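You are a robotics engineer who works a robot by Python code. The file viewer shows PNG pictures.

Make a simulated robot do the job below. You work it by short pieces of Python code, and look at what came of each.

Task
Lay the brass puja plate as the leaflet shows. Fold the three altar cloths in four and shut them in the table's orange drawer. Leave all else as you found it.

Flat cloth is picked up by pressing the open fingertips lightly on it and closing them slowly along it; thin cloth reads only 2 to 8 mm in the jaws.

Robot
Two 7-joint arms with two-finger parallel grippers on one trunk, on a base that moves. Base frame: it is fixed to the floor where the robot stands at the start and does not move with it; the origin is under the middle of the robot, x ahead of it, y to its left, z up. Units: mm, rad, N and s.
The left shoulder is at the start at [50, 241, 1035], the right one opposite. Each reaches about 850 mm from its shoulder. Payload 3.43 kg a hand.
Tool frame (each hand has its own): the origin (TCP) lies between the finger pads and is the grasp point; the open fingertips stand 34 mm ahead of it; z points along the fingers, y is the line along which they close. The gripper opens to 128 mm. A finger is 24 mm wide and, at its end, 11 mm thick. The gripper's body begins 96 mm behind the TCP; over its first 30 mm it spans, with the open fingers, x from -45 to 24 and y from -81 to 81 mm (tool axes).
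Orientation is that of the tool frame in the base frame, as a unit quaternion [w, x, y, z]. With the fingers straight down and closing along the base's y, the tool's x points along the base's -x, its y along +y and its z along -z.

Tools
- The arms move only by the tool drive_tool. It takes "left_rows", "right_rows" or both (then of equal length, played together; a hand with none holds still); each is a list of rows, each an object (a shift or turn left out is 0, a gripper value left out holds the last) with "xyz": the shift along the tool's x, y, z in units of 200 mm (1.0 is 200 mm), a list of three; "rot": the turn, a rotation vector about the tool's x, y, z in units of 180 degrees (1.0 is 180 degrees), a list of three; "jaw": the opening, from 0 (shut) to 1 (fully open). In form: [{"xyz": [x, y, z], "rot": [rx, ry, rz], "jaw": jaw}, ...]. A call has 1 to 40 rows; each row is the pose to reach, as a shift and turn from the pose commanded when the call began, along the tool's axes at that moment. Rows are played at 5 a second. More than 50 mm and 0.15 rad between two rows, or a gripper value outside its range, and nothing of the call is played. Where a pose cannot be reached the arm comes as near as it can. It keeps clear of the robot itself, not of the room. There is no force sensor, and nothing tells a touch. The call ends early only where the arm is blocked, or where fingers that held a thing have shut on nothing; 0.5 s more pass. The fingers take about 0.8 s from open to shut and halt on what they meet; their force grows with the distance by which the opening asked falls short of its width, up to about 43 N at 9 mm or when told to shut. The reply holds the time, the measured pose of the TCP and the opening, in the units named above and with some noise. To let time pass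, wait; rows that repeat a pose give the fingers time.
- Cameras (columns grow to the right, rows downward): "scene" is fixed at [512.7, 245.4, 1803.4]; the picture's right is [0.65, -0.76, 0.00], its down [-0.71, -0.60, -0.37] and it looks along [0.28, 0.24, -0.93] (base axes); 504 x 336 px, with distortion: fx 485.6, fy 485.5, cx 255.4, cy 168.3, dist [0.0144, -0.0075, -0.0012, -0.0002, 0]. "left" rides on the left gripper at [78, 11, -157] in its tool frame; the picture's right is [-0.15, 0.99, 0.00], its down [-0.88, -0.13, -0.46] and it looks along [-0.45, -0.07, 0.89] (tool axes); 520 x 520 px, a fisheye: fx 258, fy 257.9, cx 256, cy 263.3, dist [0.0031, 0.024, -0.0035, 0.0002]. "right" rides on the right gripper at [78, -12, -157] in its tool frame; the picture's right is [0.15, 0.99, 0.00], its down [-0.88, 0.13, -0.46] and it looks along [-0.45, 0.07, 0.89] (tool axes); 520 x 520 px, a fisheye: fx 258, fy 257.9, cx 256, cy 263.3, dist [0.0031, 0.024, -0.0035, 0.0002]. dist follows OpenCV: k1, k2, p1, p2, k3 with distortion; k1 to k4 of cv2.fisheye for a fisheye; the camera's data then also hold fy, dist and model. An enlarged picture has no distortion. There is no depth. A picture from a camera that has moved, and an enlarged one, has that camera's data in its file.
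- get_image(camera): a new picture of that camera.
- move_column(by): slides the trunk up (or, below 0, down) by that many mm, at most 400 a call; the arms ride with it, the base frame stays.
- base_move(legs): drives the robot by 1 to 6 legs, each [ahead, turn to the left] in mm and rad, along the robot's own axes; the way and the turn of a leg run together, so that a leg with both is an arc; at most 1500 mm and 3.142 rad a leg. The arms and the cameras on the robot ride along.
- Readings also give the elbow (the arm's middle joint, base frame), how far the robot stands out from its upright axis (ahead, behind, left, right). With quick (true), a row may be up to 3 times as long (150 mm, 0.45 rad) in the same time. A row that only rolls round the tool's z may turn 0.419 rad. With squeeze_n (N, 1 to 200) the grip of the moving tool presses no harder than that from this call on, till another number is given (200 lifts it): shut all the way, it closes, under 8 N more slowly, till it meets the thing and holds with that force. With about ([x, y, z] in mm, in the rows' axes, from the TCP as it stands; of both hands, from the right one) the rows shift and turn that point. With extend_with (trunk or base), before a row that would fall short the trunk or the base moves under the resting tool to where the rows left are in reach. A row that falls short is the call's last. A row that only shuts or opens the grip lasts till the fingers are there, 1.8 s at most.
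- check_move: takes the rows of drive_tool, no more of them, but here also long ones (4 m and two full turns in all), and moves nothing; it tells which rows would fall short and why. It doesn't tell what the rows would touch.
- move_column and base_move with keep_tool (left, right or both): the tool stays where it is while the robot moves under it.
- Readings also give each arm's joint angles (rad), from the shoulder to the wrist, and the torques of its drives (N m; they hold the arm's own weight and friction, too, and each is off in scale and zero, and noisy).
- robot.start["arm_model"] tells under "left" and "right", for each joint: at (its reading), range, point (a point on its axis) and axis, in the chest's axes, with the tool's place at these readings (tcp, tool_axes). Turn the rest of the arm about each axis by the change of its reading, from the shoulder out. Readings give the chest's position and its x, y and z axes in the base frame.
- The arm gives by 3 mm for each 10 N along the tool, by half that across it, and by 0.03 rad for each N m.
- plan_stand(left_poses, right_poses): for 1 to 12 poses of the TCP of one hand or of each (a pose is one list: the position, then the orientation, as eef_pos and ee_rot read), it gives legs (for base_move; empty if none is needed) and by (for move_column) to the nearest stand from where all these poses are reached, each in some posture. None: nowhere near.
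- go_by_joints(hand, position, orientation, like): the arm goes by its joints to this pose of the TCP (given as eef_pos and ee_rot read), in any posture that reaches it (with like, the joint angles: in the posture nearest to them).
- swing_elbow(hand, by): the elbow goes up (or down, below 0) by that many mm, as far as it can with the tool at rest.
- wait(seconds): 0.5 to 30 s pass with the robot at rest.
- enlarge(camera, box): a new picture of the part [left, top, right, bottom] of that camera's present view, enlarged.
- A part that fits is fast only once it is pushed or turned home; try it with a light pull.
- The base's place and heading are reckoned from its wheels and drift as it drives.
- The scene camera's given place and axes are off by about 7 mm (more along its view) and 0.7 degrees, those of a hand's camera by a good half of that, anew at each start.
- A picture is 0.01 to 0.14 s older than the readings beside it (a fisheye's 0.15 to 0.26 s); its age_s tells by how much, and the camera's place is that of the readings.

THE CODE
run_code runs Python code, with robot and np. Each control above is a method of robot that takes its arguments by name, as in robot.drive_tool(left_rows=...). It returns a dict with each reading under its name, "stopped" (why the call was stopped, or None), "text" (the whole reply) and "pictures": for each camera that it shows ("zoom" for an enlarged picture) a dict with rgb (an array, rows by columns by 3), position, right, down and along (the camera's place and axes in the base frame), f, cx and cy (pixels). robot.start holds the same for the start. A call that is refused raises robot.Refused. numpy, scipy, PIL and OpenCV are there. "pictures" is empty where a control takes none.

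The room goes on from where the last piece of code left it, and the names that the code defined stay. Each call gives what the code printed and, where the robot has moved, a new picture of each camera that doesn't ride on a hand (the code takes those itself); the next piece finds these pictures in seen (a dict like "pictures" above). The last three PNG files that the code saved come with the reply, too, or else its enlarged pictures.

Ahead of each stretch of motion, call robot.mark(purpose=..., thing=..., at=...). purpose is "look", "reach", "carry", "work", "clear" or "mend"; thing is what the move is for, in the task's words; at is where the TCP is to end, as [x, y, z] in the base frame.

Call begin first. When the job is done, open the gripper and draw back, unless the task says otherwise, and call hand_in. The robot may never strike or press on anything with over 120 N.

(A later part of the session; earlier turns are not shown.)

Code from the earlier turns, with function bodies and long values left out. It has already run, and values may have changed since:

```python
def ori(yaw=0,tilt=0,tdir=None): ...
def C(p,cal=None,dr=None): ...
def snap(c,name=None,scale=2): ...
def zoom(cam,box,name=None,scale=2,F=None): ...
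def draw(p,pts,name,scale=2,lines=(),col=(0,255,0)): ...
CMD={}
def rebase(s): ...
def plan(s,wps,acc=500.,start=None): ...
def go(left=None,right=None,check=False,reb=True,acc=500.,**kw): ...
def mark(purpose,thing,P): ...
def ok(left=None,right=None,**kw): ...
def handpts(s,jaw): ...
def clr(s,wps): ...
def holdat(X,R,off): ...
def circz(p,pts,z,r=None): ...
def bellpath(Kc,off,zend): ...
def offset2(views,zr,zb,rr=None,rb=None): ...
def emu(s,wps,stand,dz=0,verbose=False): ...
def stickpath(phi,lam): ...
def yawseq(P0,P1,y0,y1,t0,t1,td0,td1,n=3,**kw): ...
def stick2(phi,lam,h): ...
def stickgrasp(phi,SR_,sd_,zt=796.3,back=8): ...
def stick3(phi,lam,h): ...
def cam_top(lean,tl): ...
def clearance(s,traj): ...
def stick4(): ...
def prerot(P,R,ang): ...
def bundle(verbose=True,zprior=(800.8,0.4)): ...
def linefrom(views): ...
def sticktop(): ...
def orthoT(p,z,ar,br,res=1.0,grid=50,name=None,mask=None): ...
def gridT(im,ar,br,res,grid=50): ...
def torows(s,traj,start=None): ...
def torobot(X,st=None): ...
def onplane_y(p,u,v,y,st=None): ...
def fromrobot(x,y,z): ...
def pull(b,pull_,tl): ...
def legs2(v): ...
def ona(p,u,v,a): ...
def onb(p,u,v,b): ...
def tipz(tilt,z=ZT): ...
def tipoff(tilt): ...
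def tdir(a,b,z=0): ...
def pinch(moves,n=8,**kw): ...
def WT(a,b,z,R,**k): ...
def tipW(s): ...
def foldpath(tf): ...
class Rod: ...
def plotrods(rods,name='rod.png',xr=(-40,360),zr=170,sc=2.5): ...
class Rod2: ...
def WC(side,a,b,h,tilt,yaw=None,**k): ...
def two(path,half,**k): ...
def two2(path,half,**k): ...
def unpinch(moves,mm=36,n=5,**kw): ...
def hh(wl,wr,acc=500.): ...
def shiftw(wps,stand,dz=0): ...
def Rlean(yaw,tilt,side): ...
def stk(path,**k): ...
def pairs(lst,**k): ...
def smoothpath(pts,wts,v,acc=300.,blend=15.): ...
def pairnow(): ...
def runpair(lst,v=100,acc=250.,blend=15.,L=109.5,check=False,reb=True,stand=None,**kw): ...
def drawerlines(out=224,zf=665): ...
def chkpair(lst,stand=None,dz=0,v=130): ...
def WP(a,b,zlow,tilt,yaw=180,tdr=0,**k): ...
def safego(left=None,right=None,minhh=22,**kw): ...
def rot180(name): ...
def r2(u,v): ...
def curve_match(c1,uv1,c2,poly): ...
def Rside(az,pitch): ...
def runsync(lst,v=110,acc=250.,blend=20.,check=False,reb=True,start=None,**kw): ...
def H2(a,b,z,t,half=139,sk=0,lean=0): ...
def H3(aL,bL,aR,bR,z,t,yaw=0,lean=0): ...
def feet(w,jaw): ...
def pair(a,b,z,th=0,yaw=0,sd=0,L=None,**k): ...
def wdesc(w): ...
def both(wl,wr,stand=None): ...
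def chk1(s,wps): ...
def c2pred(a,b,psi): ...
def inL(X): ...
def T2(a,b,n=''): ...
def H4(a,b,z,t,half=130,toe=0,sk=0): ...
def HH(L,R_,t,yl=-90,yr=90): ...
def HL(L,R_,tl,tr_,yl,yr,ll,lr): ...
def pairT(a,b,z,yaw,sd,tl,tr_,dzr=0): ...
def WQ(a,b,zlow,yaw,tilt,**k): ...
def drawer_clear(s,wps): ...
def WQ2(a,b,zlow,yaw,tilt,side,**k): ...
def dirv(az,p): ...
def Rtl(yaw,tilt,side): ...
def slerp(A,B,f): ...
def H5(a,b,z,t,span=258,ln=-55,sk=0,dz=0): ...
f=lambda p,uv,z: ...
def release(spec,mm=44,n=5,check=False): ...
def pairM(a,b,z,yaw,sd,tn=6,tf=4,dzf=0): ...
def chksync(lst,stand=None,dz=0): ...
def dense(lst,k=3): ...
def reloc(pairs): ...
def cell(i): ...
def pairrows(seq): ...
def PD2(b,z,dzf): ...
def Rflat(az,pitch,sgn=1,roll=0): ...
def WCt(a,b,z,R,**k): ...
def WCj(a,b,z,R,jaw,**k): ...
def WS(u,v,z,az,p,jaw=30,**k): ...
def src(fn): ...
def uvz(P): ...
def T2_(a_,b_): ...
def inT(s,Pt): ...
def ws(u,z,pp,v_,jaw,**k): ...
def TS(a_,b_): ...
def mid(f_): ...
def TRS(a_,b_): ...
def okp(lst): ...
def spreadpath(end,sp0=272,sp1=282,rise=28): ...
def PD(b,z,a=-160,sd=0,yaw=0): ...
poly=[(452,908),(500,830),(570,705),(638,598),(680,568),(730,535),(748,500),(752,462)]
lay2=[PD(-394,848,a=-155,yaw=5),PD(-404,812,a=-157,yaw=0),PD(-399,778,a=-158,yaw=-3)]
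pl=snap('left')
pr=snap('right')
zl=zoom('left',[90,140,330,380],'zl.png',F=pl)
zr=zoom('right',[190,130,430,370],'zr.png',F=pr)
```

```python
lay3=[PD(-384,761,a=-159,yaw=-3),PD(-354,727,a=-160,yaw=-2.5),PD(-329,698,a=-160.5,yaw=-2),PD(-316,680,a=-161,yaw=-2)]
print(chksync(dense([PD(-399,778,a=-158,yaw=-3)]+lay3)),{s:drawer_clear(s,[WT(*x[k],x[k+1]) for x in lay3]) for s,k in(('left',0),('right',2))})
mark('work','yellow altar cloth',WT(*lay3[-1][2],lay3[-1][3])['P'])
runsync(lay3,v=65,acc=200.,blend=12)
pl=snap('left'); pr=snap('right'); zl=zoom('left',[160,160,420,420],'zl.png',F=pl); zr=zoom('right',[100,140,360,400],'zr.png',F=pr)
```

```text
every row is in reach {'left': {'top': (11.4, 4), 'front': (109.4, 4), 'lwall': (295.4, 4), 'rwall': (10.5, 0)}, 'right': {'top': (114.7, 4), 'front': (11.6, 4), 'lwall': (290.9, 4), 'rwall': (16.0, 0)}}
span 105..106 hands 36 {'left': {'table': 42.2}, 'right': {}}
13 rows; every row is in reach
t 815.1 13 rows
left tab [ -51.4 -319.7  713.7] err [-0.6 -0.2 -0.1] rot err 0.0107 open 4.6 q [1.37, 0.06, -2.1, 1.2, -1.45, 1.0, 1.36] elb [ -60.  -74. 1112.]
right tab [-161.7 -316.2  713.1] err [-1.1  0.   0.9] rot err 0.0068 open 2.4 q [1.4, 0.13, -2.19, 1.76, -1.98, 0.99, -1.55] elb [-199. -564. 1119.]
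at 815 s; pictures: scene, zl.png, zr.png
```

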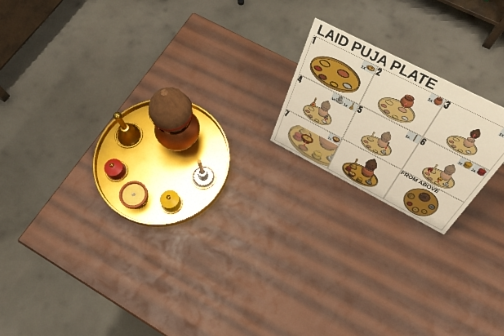

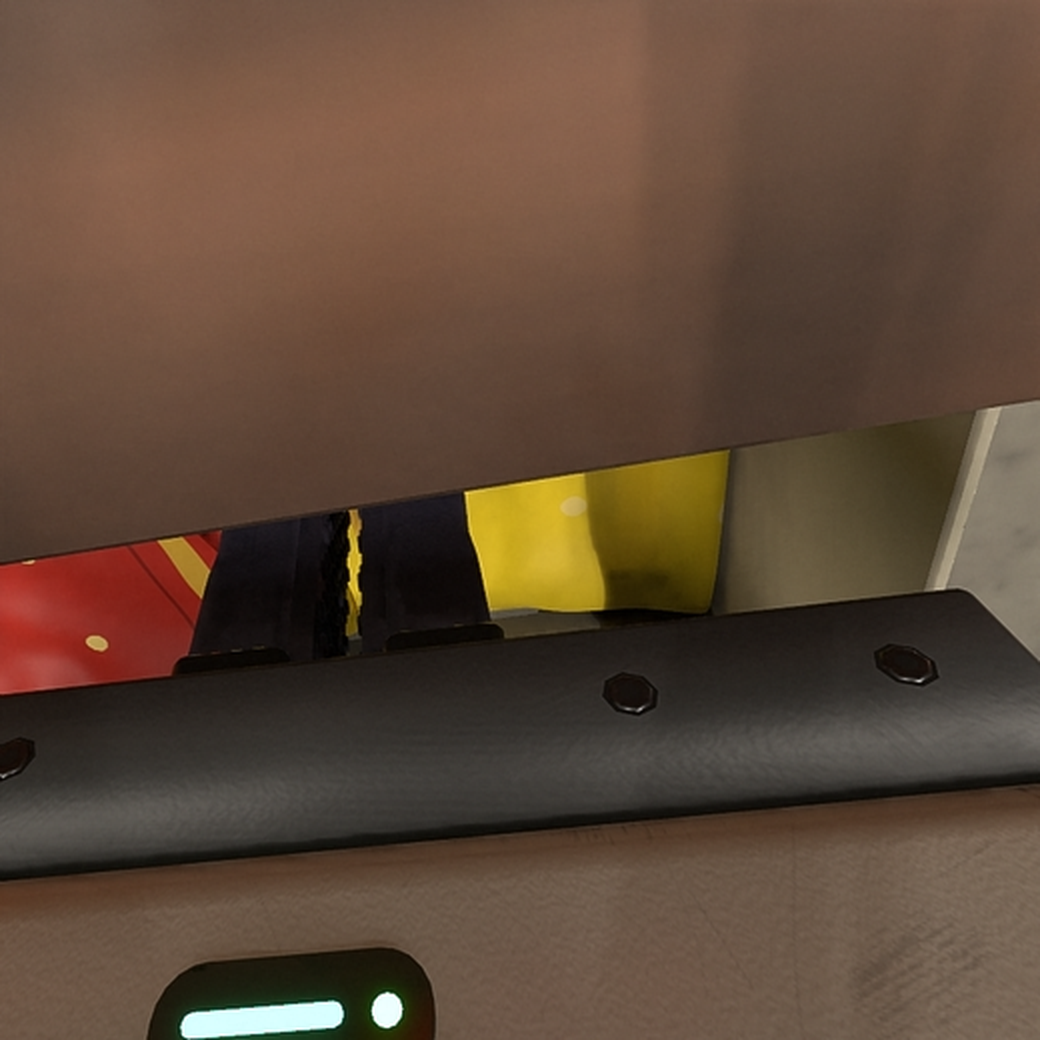

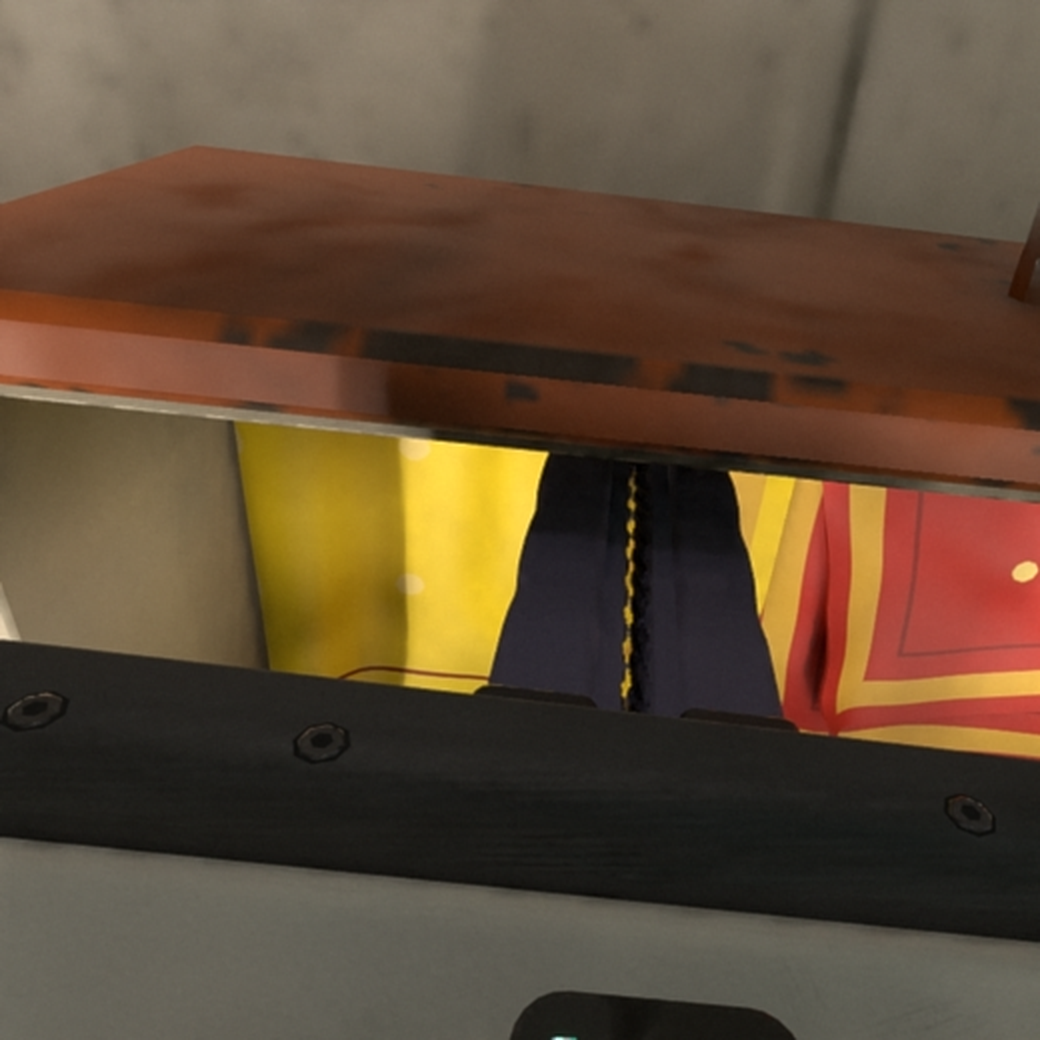

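```python
print(T2_((573,506),(413,449)))
for z in (668,675,682): print(z,f(zl,(573,506),z),f(zr,(413,449),z),f(zr,(410,585),z),'fold',f(zl,(728,450),z),f(zl,(711,612),z),f(zr,(235,423),z),f(zr,(270,668),z),'line',f(zr,(380,668),z),f(zr,(480,677),z))
print('bottom edge',f(zr,(797,480),666),f(zr,(762,612),666))
```

```text
(array([-137.5, -375.7,  666. ]), 0.3)
668 [-135.6 -375.   668. ] [-138.6 -375.5  668. ] [ -91.5 -378.   668. ] fold [-122.7 -423.2  668. ] [-197.1 -421.7  668. ] [-141.1 -423.3  668. ] [ -52.2 -424.5  668. ] line [ -56.5 -388.8  668. ] [ -56.4 -356.5  668. ]
675 [-129.  -373.6  675. ] [-142.5 -373.6  675. ] [ -97.1 -376.   675. ] fold [-116.5 -420.1  675. ] [-188.3 -418.6  675. ] [-144.9 -419.7  675. ] [ -59.1 -420.9  675. ] line [ -63.3 -386.5  675. ] [ -63.2 -355.3  675. ]
682 [-122.4 -372.2  682. ] [-146.4 -371.7  682. ] [-102.6 -374.   682. ] fold [-110.4 -416.9  682. ] [-179.4 -415.4  682. ] [-148.8 -416.1  682. ] [ -66.1 -417.3  682. ] line [ -70.1 -384.1  682. ] [ -70.  -354.1  682. ]
bottom edge [-139.9 -268.6  666. ] [ -92.2 -269.8  666. ]
at 815 s; pictures: none, as the robot has not moved
```

```python
q=PD(-316,667.3,a=-161.5,yaw=-2)
wl=[WT(*q[0],q[1],v=25,blend=0)]; wr=[WT(*q[2],q[3],v=25,blend=0)]
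mark('work','yellow altar cloth',wr[-1]['P'])
r=safego(left=wl,right=wr,acc=150.)
print(tipW('left'),tipW('right'))
```

```text
3 rows; every row is in reach
t 816.2 3 rows
left tab [ -53.7 -320.3  701.7] err [ 1.1  0.6 -0.8] rot err 0.0057 open 4.6 q [1.35, 0.04, -2.12, 1.17, -1.46, 1.0, 1.37] elb [ -64.  -80. 1104.]
right tab [-162.7 -315.1  703.3] err [-0.4 -0.9 -2. ] rot err 0.0081 open 2.4 q [1.38, 0.12, -2.2, 1.74, -2.0, 0.98, -1.56] elb [-199. -561. 1112.]
[ -57.1272447  -320.00687329  667.87683344] [-160.76856649 -315.33979443  669.35720937]
at 816 s; pictures: scene
```

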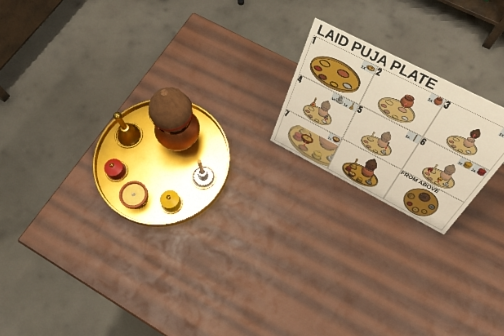

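```python
mv={'left':tdir(0.6,18,-0.3),'right':tdir(0.6,18.5,1.0)}
up=[PD(-297,690,a=-161,yaw=-2),PD(-292,790,a=-158,yaw=-1),PD(-285,895,a=-156)]
mark('clear','yellow altar cloth',WT(*up[-1][2],up[-1][3])['P'])
r=unpinch(mv,mm=42,n=7)
print(tipW('left'),tipW('right'))
runsync(up,v=120,blend=15)
pl=snap('left'); pr=snap('right'); zl=zoom('left',[150,140,350,340],'zl.png',F=pl); zr=zoom('right',[150,130,350,330],'zr.png',F=pr)
```

```text
t 819.1 8 rows
left tab [ -51.5 -303.   701.6] err [-0.6  1.1 -1. ] rot err 0.0059 open 42.0 q [1.36, 0.09, -2.13, 1.23, -1.47, 0.98, 1.38] elb [ -58.  -64. 1108.]
right tab [-163.5 -297.5  702.7] err [ 0.8  0.2 -0.4] rot err 0.0037 open 41.8 q [1.36, 0.08, -2.18, 1.71, -1.98, 1.0, -1.54] elb [-196. -547. 1107.]
[ -54.92464577 -302.92943388  667.77106662] [-161.68528686 -297.5129247   668.74654937]
span 105..107 hands 36 {'left': {'table': 34.9}, 'right': {}}
13 rows; every row is in reach
t 822.2 13 rows
left tab [ -46.9 -285.3  927.3] err [-0.1  0.3  1.3] rot err 0.009 open 42.0 q [1.82, 0.29, -1.96, 1.61, -1.22, 1.27, 1.48] elb [ -48.   -4. 1250.]
right tab [-157.  -284.1  928.5] err [-0.7 -1.   0.5] rot err 0.0071 open 41.8 q [1.79, 0.18, -1.83, 1.99, -1.51, 1.29, -1.62] elb [-201. -573. 1245.]
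at 822 s; pictures: scene, zl.png, zr.png
```

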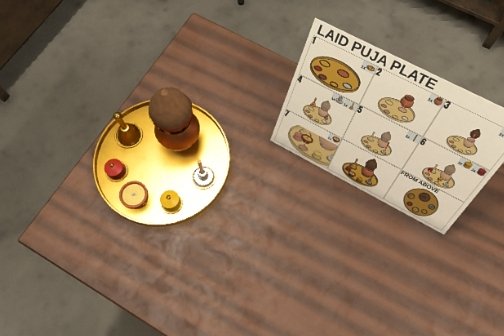

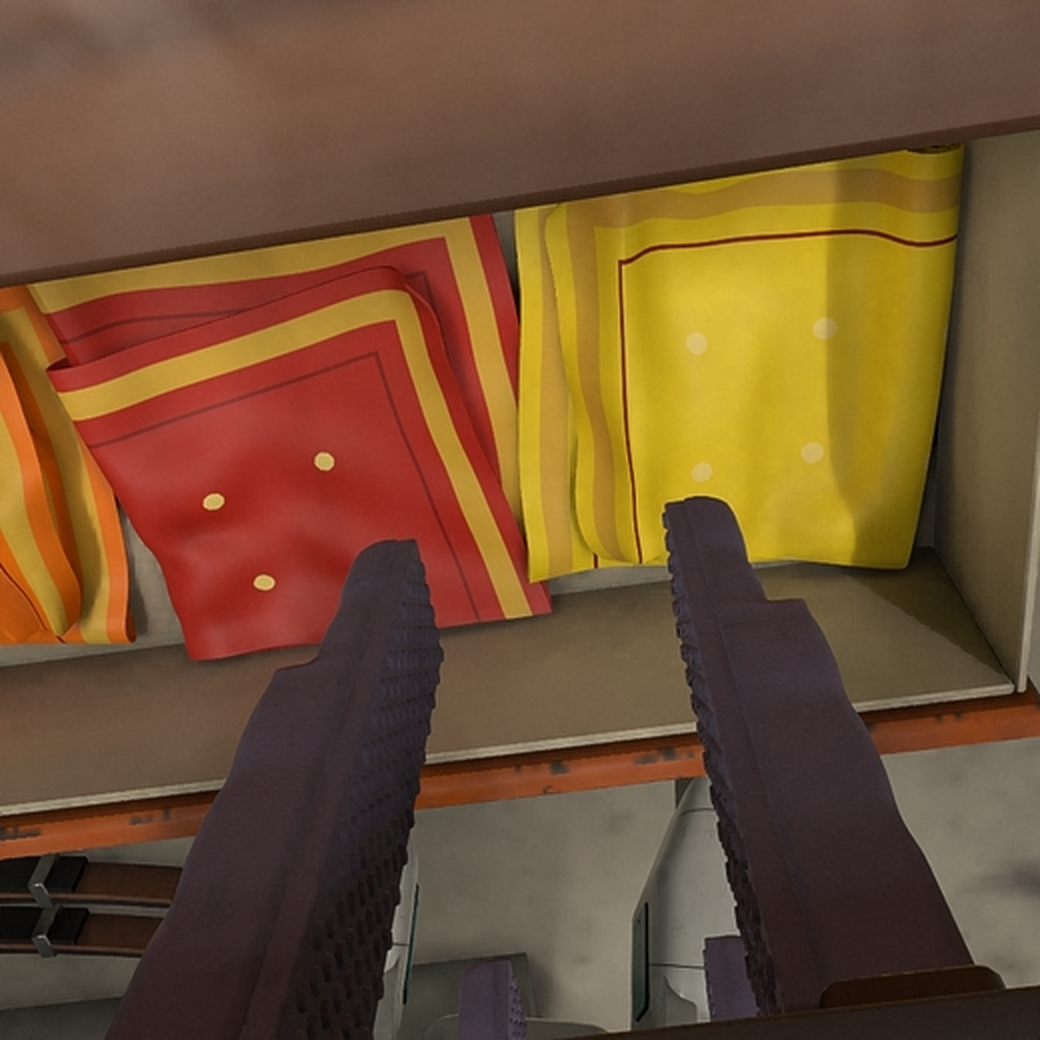

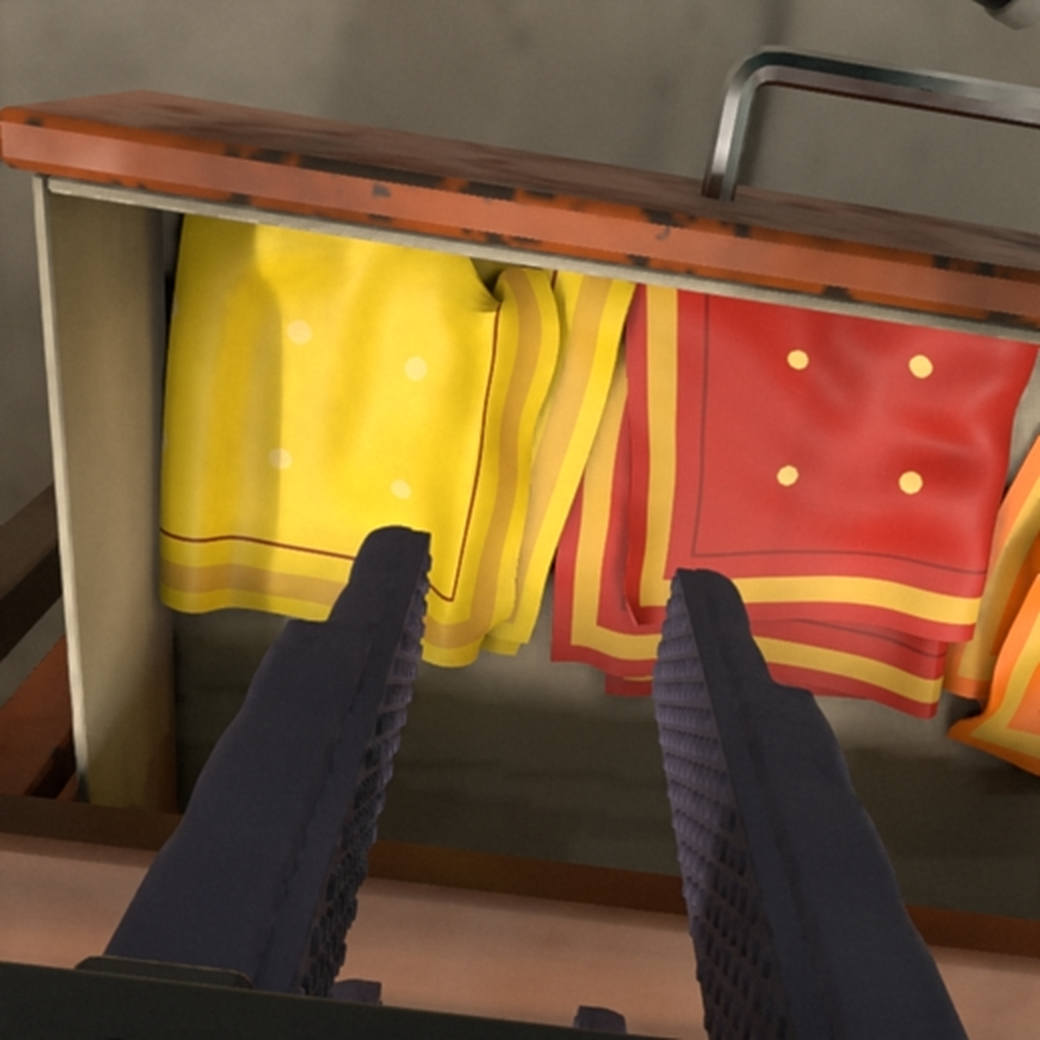

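```python
for nm,a_,b_ in [('line',(622,262),(453,601)),('dot1',(696,343),(401,489)),('dot2',(701,471),(416,368)),('dot3',(824,328),(280,458)),('dot4',(812,453),(299,331))]: print(nm,T2_(a_,b_))
zl0,zr0=zl,zr
zl=zoom('left',[215,165,285,235],'zl.png',F=pl); zr=zoom('right',[222,215,292,285],'zr.png',F=pr); z3=zoom('left',[230,210,290,270],'z3.png',F=pl)
```

```text
line (array([ -55.3, -309.8,  685.5]), 0.2)
dot1 (array([ -91. , -333.5,  670.7]), 0.7)
dot2 (array([-137.7, -331.1,  676.1]), 0.6)
dot3 (array([ -94.4, -379.6,  664.7]), 0.8)
dot4 (array([-141.8, -374. ,  665.1]), 0.6)
at 822 s; pictures: zl.png, zr.png, z3.png
```

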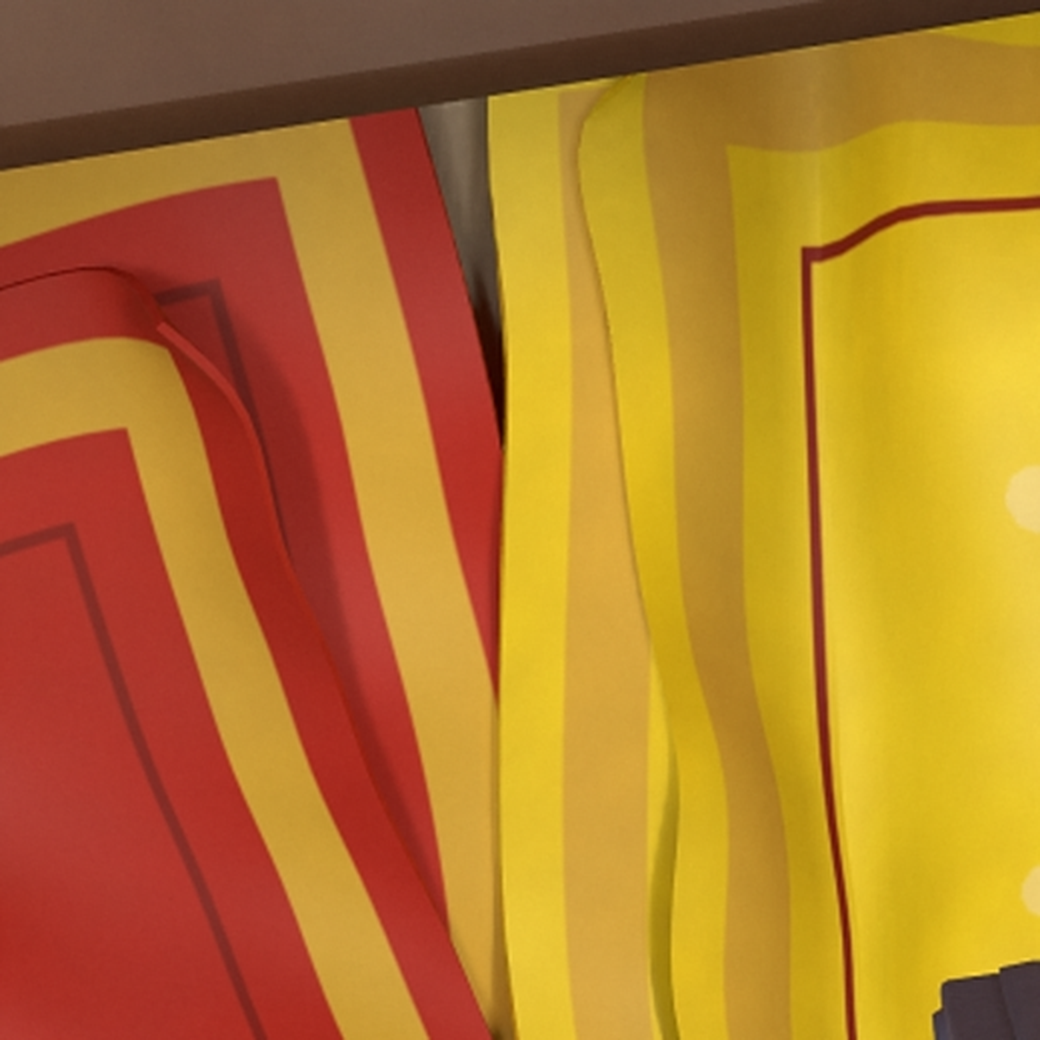

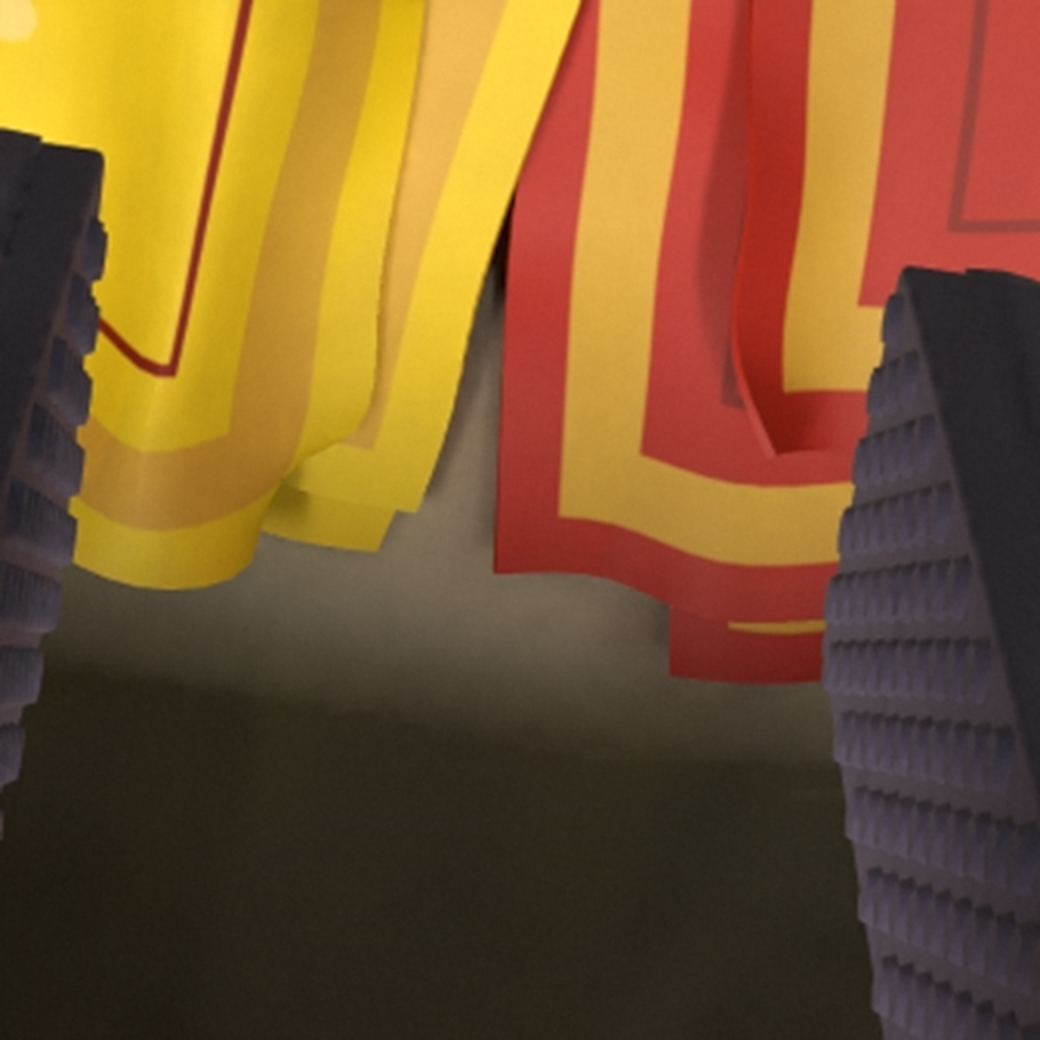

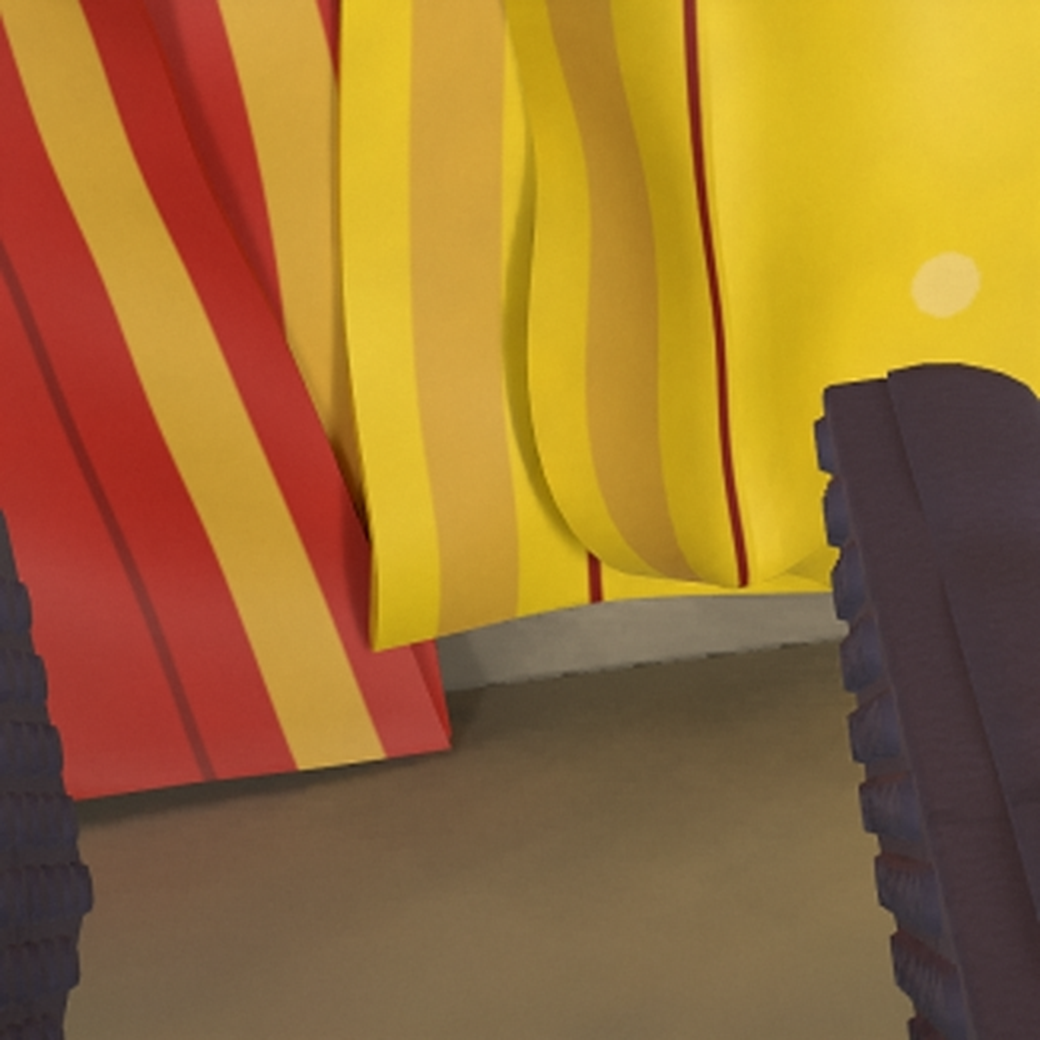

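```python
print('yellow L4',f(zr,(370,415),666),'L2',f(zr,(419,512),665),'L1',f(zr,(378,550),663))
print('red L3',f(zr,(495,572),664),'L2',f(zr,(670,675),663),'ear',T2_((160,326),(776,456)),'stripe out',T2_((165,343),(783,391)),'in',T2_((128,429),(860,305)),'line',T2_((73,526),(951,229)))
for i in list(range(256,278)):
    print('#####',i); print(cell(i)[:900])
```

```text
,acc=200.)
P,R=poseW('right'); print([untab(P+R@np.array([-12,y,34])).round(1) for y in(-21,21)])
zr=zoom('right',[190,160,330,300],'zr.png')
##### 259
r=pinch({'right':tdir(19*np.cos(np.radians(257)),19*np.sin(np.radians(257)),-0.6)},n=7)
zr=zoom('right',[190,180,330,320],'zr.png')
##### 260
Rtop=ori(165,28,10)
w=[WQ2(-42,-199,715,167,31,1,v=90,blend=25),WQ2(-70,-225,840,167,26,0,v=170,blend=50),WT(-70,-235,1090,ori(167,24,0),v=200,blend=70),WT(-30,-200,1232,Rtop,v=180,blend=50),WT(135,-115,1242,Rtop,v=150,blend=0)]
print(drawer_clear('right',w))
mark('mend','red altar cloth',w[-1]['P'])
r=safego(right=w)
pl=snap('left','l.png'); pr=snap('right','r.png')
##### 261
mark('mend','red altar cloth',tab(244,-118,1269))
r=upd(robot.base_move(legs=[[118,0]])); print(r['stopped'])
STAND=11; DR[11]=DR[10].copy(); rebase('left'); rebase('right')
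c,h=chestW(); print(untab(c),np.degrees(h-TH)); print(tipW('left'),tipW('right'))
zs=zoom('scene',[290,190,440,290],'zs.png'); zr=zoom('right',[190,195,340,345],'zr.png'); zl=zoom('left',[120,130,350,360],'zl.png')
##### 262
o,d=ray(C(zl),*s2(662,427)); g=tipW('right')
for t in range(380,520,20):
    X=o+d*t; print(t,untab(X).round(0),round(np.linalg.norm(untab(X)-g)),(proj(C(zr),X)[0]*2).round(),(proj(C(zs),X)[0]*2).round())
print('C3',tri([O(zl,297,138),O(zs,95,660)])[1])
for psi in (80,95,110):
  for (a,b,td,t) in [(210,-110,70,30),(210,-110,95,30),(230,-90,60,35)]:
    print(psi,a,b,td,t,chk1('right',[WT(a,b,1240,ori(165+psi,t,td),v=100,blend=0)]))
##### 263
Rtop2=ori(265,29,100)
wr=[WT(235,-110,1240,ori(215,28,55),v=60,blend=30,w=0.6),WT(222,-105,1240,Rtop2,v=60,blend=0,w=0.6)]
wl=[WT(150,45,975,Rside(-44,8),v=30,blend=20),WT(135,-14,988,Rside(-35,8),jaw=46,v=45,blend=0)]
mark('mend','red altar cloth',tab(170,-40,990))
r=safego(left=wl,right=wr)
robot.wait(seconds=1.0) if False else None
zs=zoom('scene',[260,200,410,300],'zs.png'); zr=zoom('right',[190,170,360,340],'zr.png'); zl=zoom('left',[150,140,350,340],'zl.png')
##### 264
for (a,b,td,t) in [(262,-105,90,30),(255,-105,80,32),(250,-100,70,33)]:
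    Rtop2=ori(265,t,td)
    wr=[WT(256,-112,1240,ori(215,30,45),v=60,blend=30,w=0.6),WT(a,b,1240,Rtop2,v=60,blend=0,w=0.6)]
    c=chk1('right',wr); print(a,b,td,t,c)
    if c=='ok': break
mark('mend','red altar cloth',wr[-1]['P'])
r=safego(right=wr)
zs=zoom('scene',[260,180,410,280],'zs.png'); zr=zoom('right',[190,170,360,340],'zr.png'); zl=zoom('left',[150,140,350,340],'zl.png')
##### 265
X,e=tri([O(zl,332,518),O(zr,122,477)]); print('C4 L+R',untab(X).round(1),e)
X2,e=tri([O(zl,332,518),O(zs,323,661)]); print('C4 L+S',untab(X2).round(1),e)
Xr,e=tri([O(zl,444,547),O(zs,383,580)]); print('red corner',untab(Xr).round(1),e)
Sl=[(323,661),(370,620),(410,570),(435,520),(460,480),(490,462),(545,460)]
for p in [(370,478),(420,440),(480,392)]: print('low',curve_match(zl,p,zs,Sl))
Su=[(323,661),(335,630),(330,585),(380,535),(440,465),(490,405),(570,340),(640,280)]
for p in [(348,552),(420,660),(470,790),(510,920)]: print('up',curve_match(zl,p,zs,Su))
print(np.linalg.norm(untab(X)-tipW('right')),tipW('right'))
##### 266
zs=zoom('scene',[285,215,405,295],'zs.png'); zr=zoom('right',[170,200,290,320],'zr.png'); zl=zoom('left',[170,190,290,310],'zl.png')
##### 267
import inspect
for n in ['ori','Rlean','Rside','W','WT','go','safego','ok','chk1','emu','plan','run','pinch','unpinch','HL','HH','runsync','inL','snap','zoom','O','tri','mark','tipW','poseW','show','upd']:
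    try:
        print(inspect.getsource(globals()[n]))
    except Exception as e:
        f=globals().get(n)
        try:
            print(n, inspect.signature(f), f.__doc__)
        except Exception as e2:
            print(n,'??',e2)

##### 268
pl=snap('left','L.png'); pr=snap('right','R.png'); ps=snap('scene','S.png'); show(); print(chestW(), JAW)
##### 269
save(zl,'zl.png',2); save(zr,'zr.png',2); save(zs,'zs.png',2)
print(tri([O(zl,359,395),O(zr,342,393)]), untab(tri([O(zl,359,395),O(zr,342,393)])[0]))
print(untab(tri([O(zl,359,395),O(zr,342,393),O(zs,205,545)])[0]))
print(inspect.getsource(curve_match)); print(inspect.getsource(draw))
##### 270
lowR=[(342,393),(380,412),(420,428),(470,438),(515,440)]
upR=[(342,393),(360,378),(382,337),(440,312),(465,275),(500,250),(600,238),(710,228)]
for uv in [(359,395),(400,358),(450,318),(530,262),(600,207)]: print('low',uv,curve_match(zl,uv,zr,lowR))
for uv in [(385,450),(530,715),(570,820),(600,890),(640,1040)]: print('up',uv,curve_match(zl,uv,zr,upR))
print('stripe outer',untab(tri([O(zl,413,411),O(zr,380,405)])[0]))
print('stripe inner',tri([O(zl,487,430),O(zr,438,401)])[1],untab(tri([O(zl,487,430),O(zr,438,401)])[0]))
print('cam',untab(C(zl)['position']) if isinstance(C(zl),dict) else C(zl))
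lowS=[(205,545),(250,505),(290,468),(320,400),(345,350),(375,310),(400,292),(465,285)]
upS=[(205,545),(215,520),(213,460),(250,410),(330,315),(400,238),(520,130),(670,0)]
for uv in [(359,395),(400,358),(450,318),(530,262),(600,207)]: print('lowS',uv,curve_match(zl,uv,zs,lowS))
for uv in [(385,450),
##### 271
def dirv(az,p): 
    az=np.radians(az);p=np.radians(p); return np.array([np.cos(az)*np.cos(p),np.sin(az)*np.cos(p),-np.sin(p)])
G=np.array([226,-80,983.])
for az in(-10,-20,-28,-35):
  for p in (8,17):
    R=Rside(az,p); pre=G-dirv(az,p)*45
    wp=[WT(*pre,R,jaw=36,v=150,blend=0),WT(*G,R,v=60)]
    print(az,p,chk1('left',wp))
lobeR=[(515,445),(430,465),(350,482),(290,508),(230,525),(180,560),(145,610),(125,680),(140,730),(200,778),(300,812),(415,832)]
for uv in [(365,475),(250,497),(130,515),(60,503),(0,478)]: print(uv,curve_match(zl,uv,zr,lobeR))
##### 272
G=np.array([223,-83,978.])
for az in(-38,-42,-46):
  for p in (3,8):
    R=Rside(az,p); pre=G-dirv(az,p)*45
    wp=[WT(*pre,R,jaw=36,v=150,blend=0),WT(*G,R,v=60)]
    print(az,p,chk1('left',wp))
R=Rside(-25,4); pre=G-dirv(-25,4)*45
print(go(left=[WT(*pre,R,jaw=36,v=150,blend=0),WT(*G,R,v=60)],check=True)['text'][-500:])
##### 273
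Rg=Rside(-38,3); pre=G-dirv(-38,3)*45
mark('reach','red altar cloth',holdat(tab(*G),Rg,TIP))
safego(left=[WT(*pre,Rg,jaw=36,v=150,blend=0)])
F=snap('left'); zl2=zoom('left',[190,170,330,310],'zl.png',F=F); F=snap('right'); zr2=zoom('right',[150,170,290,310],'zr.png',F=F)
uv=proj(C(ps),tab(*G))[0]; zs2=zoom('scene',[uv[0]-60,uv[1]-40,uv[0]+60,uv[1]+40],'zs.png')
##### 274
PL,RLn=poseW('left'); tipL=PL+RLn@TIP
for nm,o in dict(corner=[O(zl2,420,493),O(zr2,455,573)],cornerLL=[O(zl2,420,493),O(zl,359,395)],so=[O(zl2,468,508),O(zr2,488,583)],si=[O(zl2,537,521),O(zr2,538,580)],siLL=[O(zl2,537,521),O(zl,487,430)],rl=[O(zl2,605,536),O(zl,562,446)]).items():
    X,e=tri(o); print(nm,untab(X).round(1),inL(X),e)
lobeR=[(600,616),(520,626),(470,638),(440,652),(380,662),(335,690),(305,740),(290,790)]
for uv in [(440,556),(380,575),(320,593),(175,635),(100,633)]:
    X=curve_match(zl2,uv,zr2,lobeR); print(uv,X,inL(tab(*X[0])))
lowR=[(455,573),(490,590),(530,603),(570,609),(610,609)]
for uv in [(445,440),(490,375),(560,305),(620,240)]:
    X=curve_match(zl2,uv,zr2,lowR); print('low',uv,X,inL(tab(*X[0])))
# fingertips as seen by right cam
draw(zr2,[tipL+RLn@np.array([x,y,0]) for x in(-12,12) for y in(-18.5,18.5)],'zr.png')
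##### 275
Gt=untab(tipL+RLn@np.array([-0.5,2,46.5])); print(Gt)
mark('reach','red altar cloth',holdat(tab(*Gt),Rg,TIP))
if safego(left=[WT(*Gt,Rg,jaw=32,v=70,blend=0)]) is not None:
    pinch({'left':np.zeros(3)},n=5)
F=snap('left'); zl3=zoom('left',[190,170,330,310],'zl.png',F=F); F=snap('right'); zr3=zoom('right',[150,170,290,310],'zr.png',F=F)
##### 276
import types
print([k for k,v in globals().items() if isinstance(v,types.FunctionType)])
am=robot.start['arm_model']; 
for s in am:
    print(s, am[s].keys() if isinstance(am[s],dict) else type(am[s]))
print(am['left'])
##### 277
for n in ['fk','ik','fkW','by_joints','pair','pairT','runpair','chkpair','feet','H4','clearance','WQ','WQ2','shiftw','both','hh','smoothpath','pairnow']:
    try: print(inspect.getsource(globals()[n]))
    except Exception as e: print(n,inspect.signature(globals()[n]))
at 822 s; pictures: none, as the robot has not moved
```

```python
print('yellow L4',f(zr,(370,415),666),'L2',f(zr,(419,512),665),'L1',f(zr,(378,550),663))
print('red L3',f(zr,(495,572),664),'L2',f(zr,(670,675),663),'\near',T2_((160,326),(776,456)),'stripe out',T2_((165,343),(783,391)),'in',T2_((128,429),(860,305)),'line',T2_((73,526),(951,229)))
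polyR=[(776,456),(750,400),(735,335),(740,260),(750,190),(750,0)]
for uv in [(200,360),(240,405),(265,480),(290,560)]: print('right edge',curve_match(C(zl),uv,C(zr),polyR))
for uv in [(130,275),(90,268),(0,290)]: print('far edge',f(zl,uv,668),f(zl,uv,675))
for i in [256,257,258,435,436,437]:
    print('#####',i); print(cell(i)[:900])
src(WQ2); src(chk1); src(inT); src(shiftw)
```

```text
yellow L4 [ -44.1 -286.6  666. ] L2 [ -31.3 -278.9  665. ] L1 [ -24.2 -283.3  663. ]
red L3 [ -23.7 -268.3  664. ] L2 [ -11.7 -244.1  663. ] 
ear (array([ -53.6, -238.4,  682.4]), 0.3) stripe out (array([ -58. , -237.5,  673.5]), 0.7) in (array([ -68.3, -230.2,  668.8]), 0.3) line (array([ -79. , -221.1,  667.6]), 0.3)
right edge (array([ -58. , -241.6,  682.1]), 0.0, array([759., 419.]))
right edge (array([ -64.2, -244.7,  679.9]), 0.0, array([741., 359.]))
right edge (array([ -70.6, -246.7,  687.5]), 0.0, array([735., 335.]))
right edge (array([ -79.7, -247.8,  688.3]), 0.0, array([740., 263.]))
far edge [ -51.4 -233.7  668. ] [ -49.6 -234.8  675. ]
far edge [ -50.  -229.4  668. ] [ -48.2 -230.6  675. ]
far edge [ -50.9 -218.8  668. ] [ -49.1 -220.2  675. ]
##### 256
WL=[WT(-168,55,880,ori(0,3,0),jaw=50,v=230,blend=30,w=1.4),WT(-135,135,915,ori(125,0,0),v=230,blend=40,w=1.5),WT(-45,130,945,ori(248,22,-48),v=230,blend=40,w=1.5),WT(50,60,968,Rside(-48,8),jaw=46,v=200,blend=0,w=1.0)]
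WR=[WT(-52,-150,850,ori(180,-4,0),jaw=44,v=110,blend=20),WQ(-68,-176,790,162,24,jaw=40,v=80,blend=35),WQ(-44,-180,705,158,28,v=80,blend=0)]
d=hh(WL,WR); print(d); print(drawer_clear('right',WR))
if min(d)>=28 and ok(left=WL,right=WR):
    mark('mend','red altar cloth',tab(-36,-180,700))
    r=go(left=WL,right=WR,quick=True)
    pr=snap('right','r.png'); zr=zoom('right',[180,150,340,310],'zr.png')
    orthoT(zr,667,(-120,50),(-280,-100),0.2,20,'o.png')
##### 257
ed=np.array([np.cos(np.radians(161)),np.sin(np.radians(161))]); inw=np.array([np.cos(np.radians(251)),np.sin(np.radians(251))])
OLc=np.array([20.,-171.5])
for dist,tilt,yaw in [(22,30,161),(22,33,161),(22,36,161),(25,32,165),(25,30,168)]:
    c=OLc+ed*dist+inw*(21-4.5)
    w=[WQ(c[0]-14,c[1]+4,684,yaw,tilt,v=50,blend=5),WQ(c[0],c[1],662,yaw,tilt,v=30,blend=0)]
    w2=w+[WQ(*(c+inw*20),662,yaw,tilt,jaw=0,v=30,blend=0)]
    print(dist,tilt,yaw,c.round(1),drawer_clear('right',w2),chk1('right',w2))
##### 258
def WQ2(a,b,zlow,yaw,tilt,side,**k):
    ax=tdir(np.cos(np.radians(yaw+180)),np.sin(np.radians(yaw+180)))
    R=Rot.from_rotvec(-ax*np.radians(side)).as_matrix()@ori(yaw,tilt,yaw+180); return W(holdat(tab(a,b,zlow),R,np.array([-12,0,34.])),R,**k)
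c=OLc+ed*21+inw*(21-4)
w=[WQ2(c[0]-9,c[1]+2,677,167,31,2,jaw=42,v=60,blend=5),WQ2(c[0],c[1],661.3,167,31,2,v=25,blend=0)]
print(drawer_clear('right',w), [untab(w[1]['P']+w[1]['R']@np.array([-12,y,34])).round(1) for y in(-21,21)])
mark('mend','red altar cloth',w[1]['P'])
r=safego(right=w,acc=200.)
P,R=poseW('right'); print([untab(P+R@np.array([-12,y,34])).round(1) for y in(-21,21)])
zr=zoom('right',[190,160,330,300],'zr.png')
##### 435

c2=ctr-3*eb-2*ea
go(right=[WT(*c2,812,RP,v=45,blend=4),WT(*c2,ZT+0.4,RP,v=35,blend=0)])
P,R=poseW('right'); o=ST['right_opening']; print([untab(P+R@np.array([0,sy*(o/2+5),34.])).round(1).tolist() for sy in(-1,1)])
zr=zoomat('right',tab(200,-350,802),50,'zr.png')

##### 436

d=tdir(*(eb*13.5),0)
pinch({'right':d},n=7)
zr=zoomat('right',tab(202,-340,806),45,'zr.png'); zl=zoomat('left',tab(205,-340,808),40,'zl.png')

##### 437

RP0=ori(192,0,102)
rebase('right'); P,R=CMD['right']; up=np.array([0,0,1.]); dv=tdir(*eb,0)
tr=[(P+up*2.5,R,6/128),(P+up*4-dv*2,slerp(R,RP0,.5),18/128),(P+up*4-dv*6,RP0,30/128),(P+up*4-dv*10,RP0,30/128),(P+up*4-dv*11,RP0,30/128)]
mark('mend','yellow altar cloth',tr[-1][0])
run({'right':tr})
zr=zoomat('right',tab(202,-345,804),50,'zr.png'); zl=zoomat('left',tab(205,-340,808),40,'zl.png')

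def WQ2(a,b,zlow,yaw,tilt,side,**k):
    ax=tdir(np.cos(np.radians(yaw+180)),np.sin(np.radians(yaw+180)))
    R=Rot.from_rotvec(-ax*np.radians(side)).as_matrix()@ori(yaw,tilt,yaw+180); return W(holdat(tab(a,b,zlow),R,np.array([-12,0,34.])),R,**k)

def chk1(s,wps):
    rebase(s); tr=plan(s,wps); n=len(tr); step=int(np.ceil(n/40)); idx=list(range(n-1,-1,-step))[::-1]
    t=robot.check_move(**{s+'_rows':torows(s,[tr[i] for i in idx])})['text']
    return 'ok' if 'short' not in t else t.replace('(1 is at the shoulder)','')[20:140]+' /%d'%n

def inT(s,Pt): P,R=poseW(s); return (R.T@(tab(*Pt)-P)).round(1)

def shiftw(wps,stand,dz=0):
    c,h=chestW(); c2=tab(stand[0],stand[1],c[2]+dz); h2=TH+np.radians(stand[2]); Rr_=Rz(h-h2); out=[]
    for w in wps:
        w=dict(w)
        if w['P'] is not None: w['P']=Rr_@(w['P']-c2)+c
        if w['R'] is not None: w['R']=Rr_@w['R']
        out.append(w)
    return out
at 822 s; pictures: none, as the robot has not moved
```

```python
RPr=ori(194,5,14)
cP=np.array([-64.,-235.5])
WL=[WT(-45,-215,915,ori(185,0,0),v=200,blend=30,w=1.2),WT(-20,-90,950,ori(240,40,-72),jaw=30,v=200,blend=40,w=1.2),WT(17,-46,962,Rside(-71,8),v=200,blend=0,w=1.2)]
WR=[WT(-152,-300,893,ori(-8,3,0),v=40,blend=10,w=0.5),WT(-125,-280,870,ori(-85,3,0),jaw=30,v=100,blend=25,w=1.2),WT(-80,-240,800,ori(-160,5,14),v=120,blend=25,w=1.2),WT(cP[0]-2,cP[1],705,RPr,v=130,blend=0,w=1.0)]
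print(hh(WL,WR)); print(drawer_clear('right',WR+[WT(*cP,667.5,RPr)]),drawer_clear('left',WL)); rebase('left'); print(clearance('left',plan('left',WL)))
r=go(left=WL,right=WR,check=True,quick=True)
print(chk1('right',WR+[WT(*cP,667.5,RPr)]))
```

```text
[27, 14, 10, 23, 72, 107, 133, 143, 133, 127, 120, 113, 113, 118, 123, 123, 128, 130]
{'top': (26.2, 20), 'front': (56.8, 20), 'lwall': (210.3, 20), 'rwall': (93.0, 20)} {'top': (82.4, 12), 'front': (168.8, 12), 'lwall': (135.9, 12), 'rwall': (177.9, 0)}
{'pot': (333, 12), 'bell': (385, 12), 'stick': (287, 12), 'red': (314, 10), 'yellow': (234, 12), 'lamp': (241, 11), 'leaflet': (440, 12), 'table': (120.1, 11)}
18 rows; every row is in reach
l short: row 13, 14, 15, 16, 17, 18, 19, 20, 21 (row 13: the arm would meet the other arm; short by 18.0 mm and 0.262 ra /21
at 822 s; pictures: scene
```

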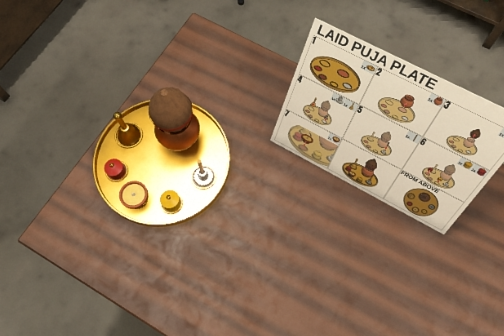

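```python
RL0,RR0=CMD['left'][1],CMD['right'][1]
WL=[WT(-36,-175,915,RL0,v=220,blend=15,w=1.2),WT(-15,-85,950,ori(240,40,-72),jaw=30,v=200,blend=40,w=1.2),WT(17,-46,962,Rside(-71,8),v=200,blend=0,w=1.2)]
WR=[WT(-157,-300,890,RR0,v=22,blend=2,w=0.5),WT(-125,-280,868,ori(-85,3,0),jaw=30,v=100,blend=25,w=1.2),WT(-80,-240,800,ori(-160,5,14),v=120,blend=25,w=1.2),WT(cP[0]-2,cP[1],705,RPr,v=130,blend=0,w=1.0)]
d=hh(WL,WR); print(d); print(drawer_clear('right',WR+[WT(*cP,667.5,RPr)]),drawer_clear('left',WL))
if min(d)>=28 and ok(left=WL,right=WR,quick=True):
    mark('mend','red altar cloth',WT(*cP,667.5,RPr)['P'])
    r=go(left=WL,right=WR,quick=True)
    pr=snap('right','r.png'); zr=zoom('right',[190,160,330,300])
    w=WT(*cP,667.5,RPr); draw(zr,[],'zr.png',2,feet(w,30))
```

```text
[38, 44, 51, 60, 63, 95, 134, 143, 158, 153, 139, 134, 131, 118, 112, 117, 123, 123, 128, 130]
{'top': (26.2, 22), 'front': (56.8, 22), 'lwall': (210.3, 22), 'rwall': (93.0, 22)} {'top': (82.4, 13), 'front': (168.8, 13), 'lwall': (135.9, 13), 'rwall': (176.6, 0)}
20 rows; every row is in reach
t 826.6 20 rows
left tab [  7.2 -14.2 967.8] err [-1.2 -0.1 -1.1] rot err 0.0105 open 31.0 q [1.59, 1.67, -2.21, 1.86, 0.22, 0.8, 0.87] elb [-281.  309. 1172.]
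right tab [ -69.2 -236.4  738.3] err [0.3 0.2 0.6] rot err 0.007 open 29.3 q [1.39, -0.12, -2.07, 1.34, -1.74, 1.03, 1.05] elb [-181. -486. 1119.]
at 827 s; pictures: scene, r.png, zr.png
```

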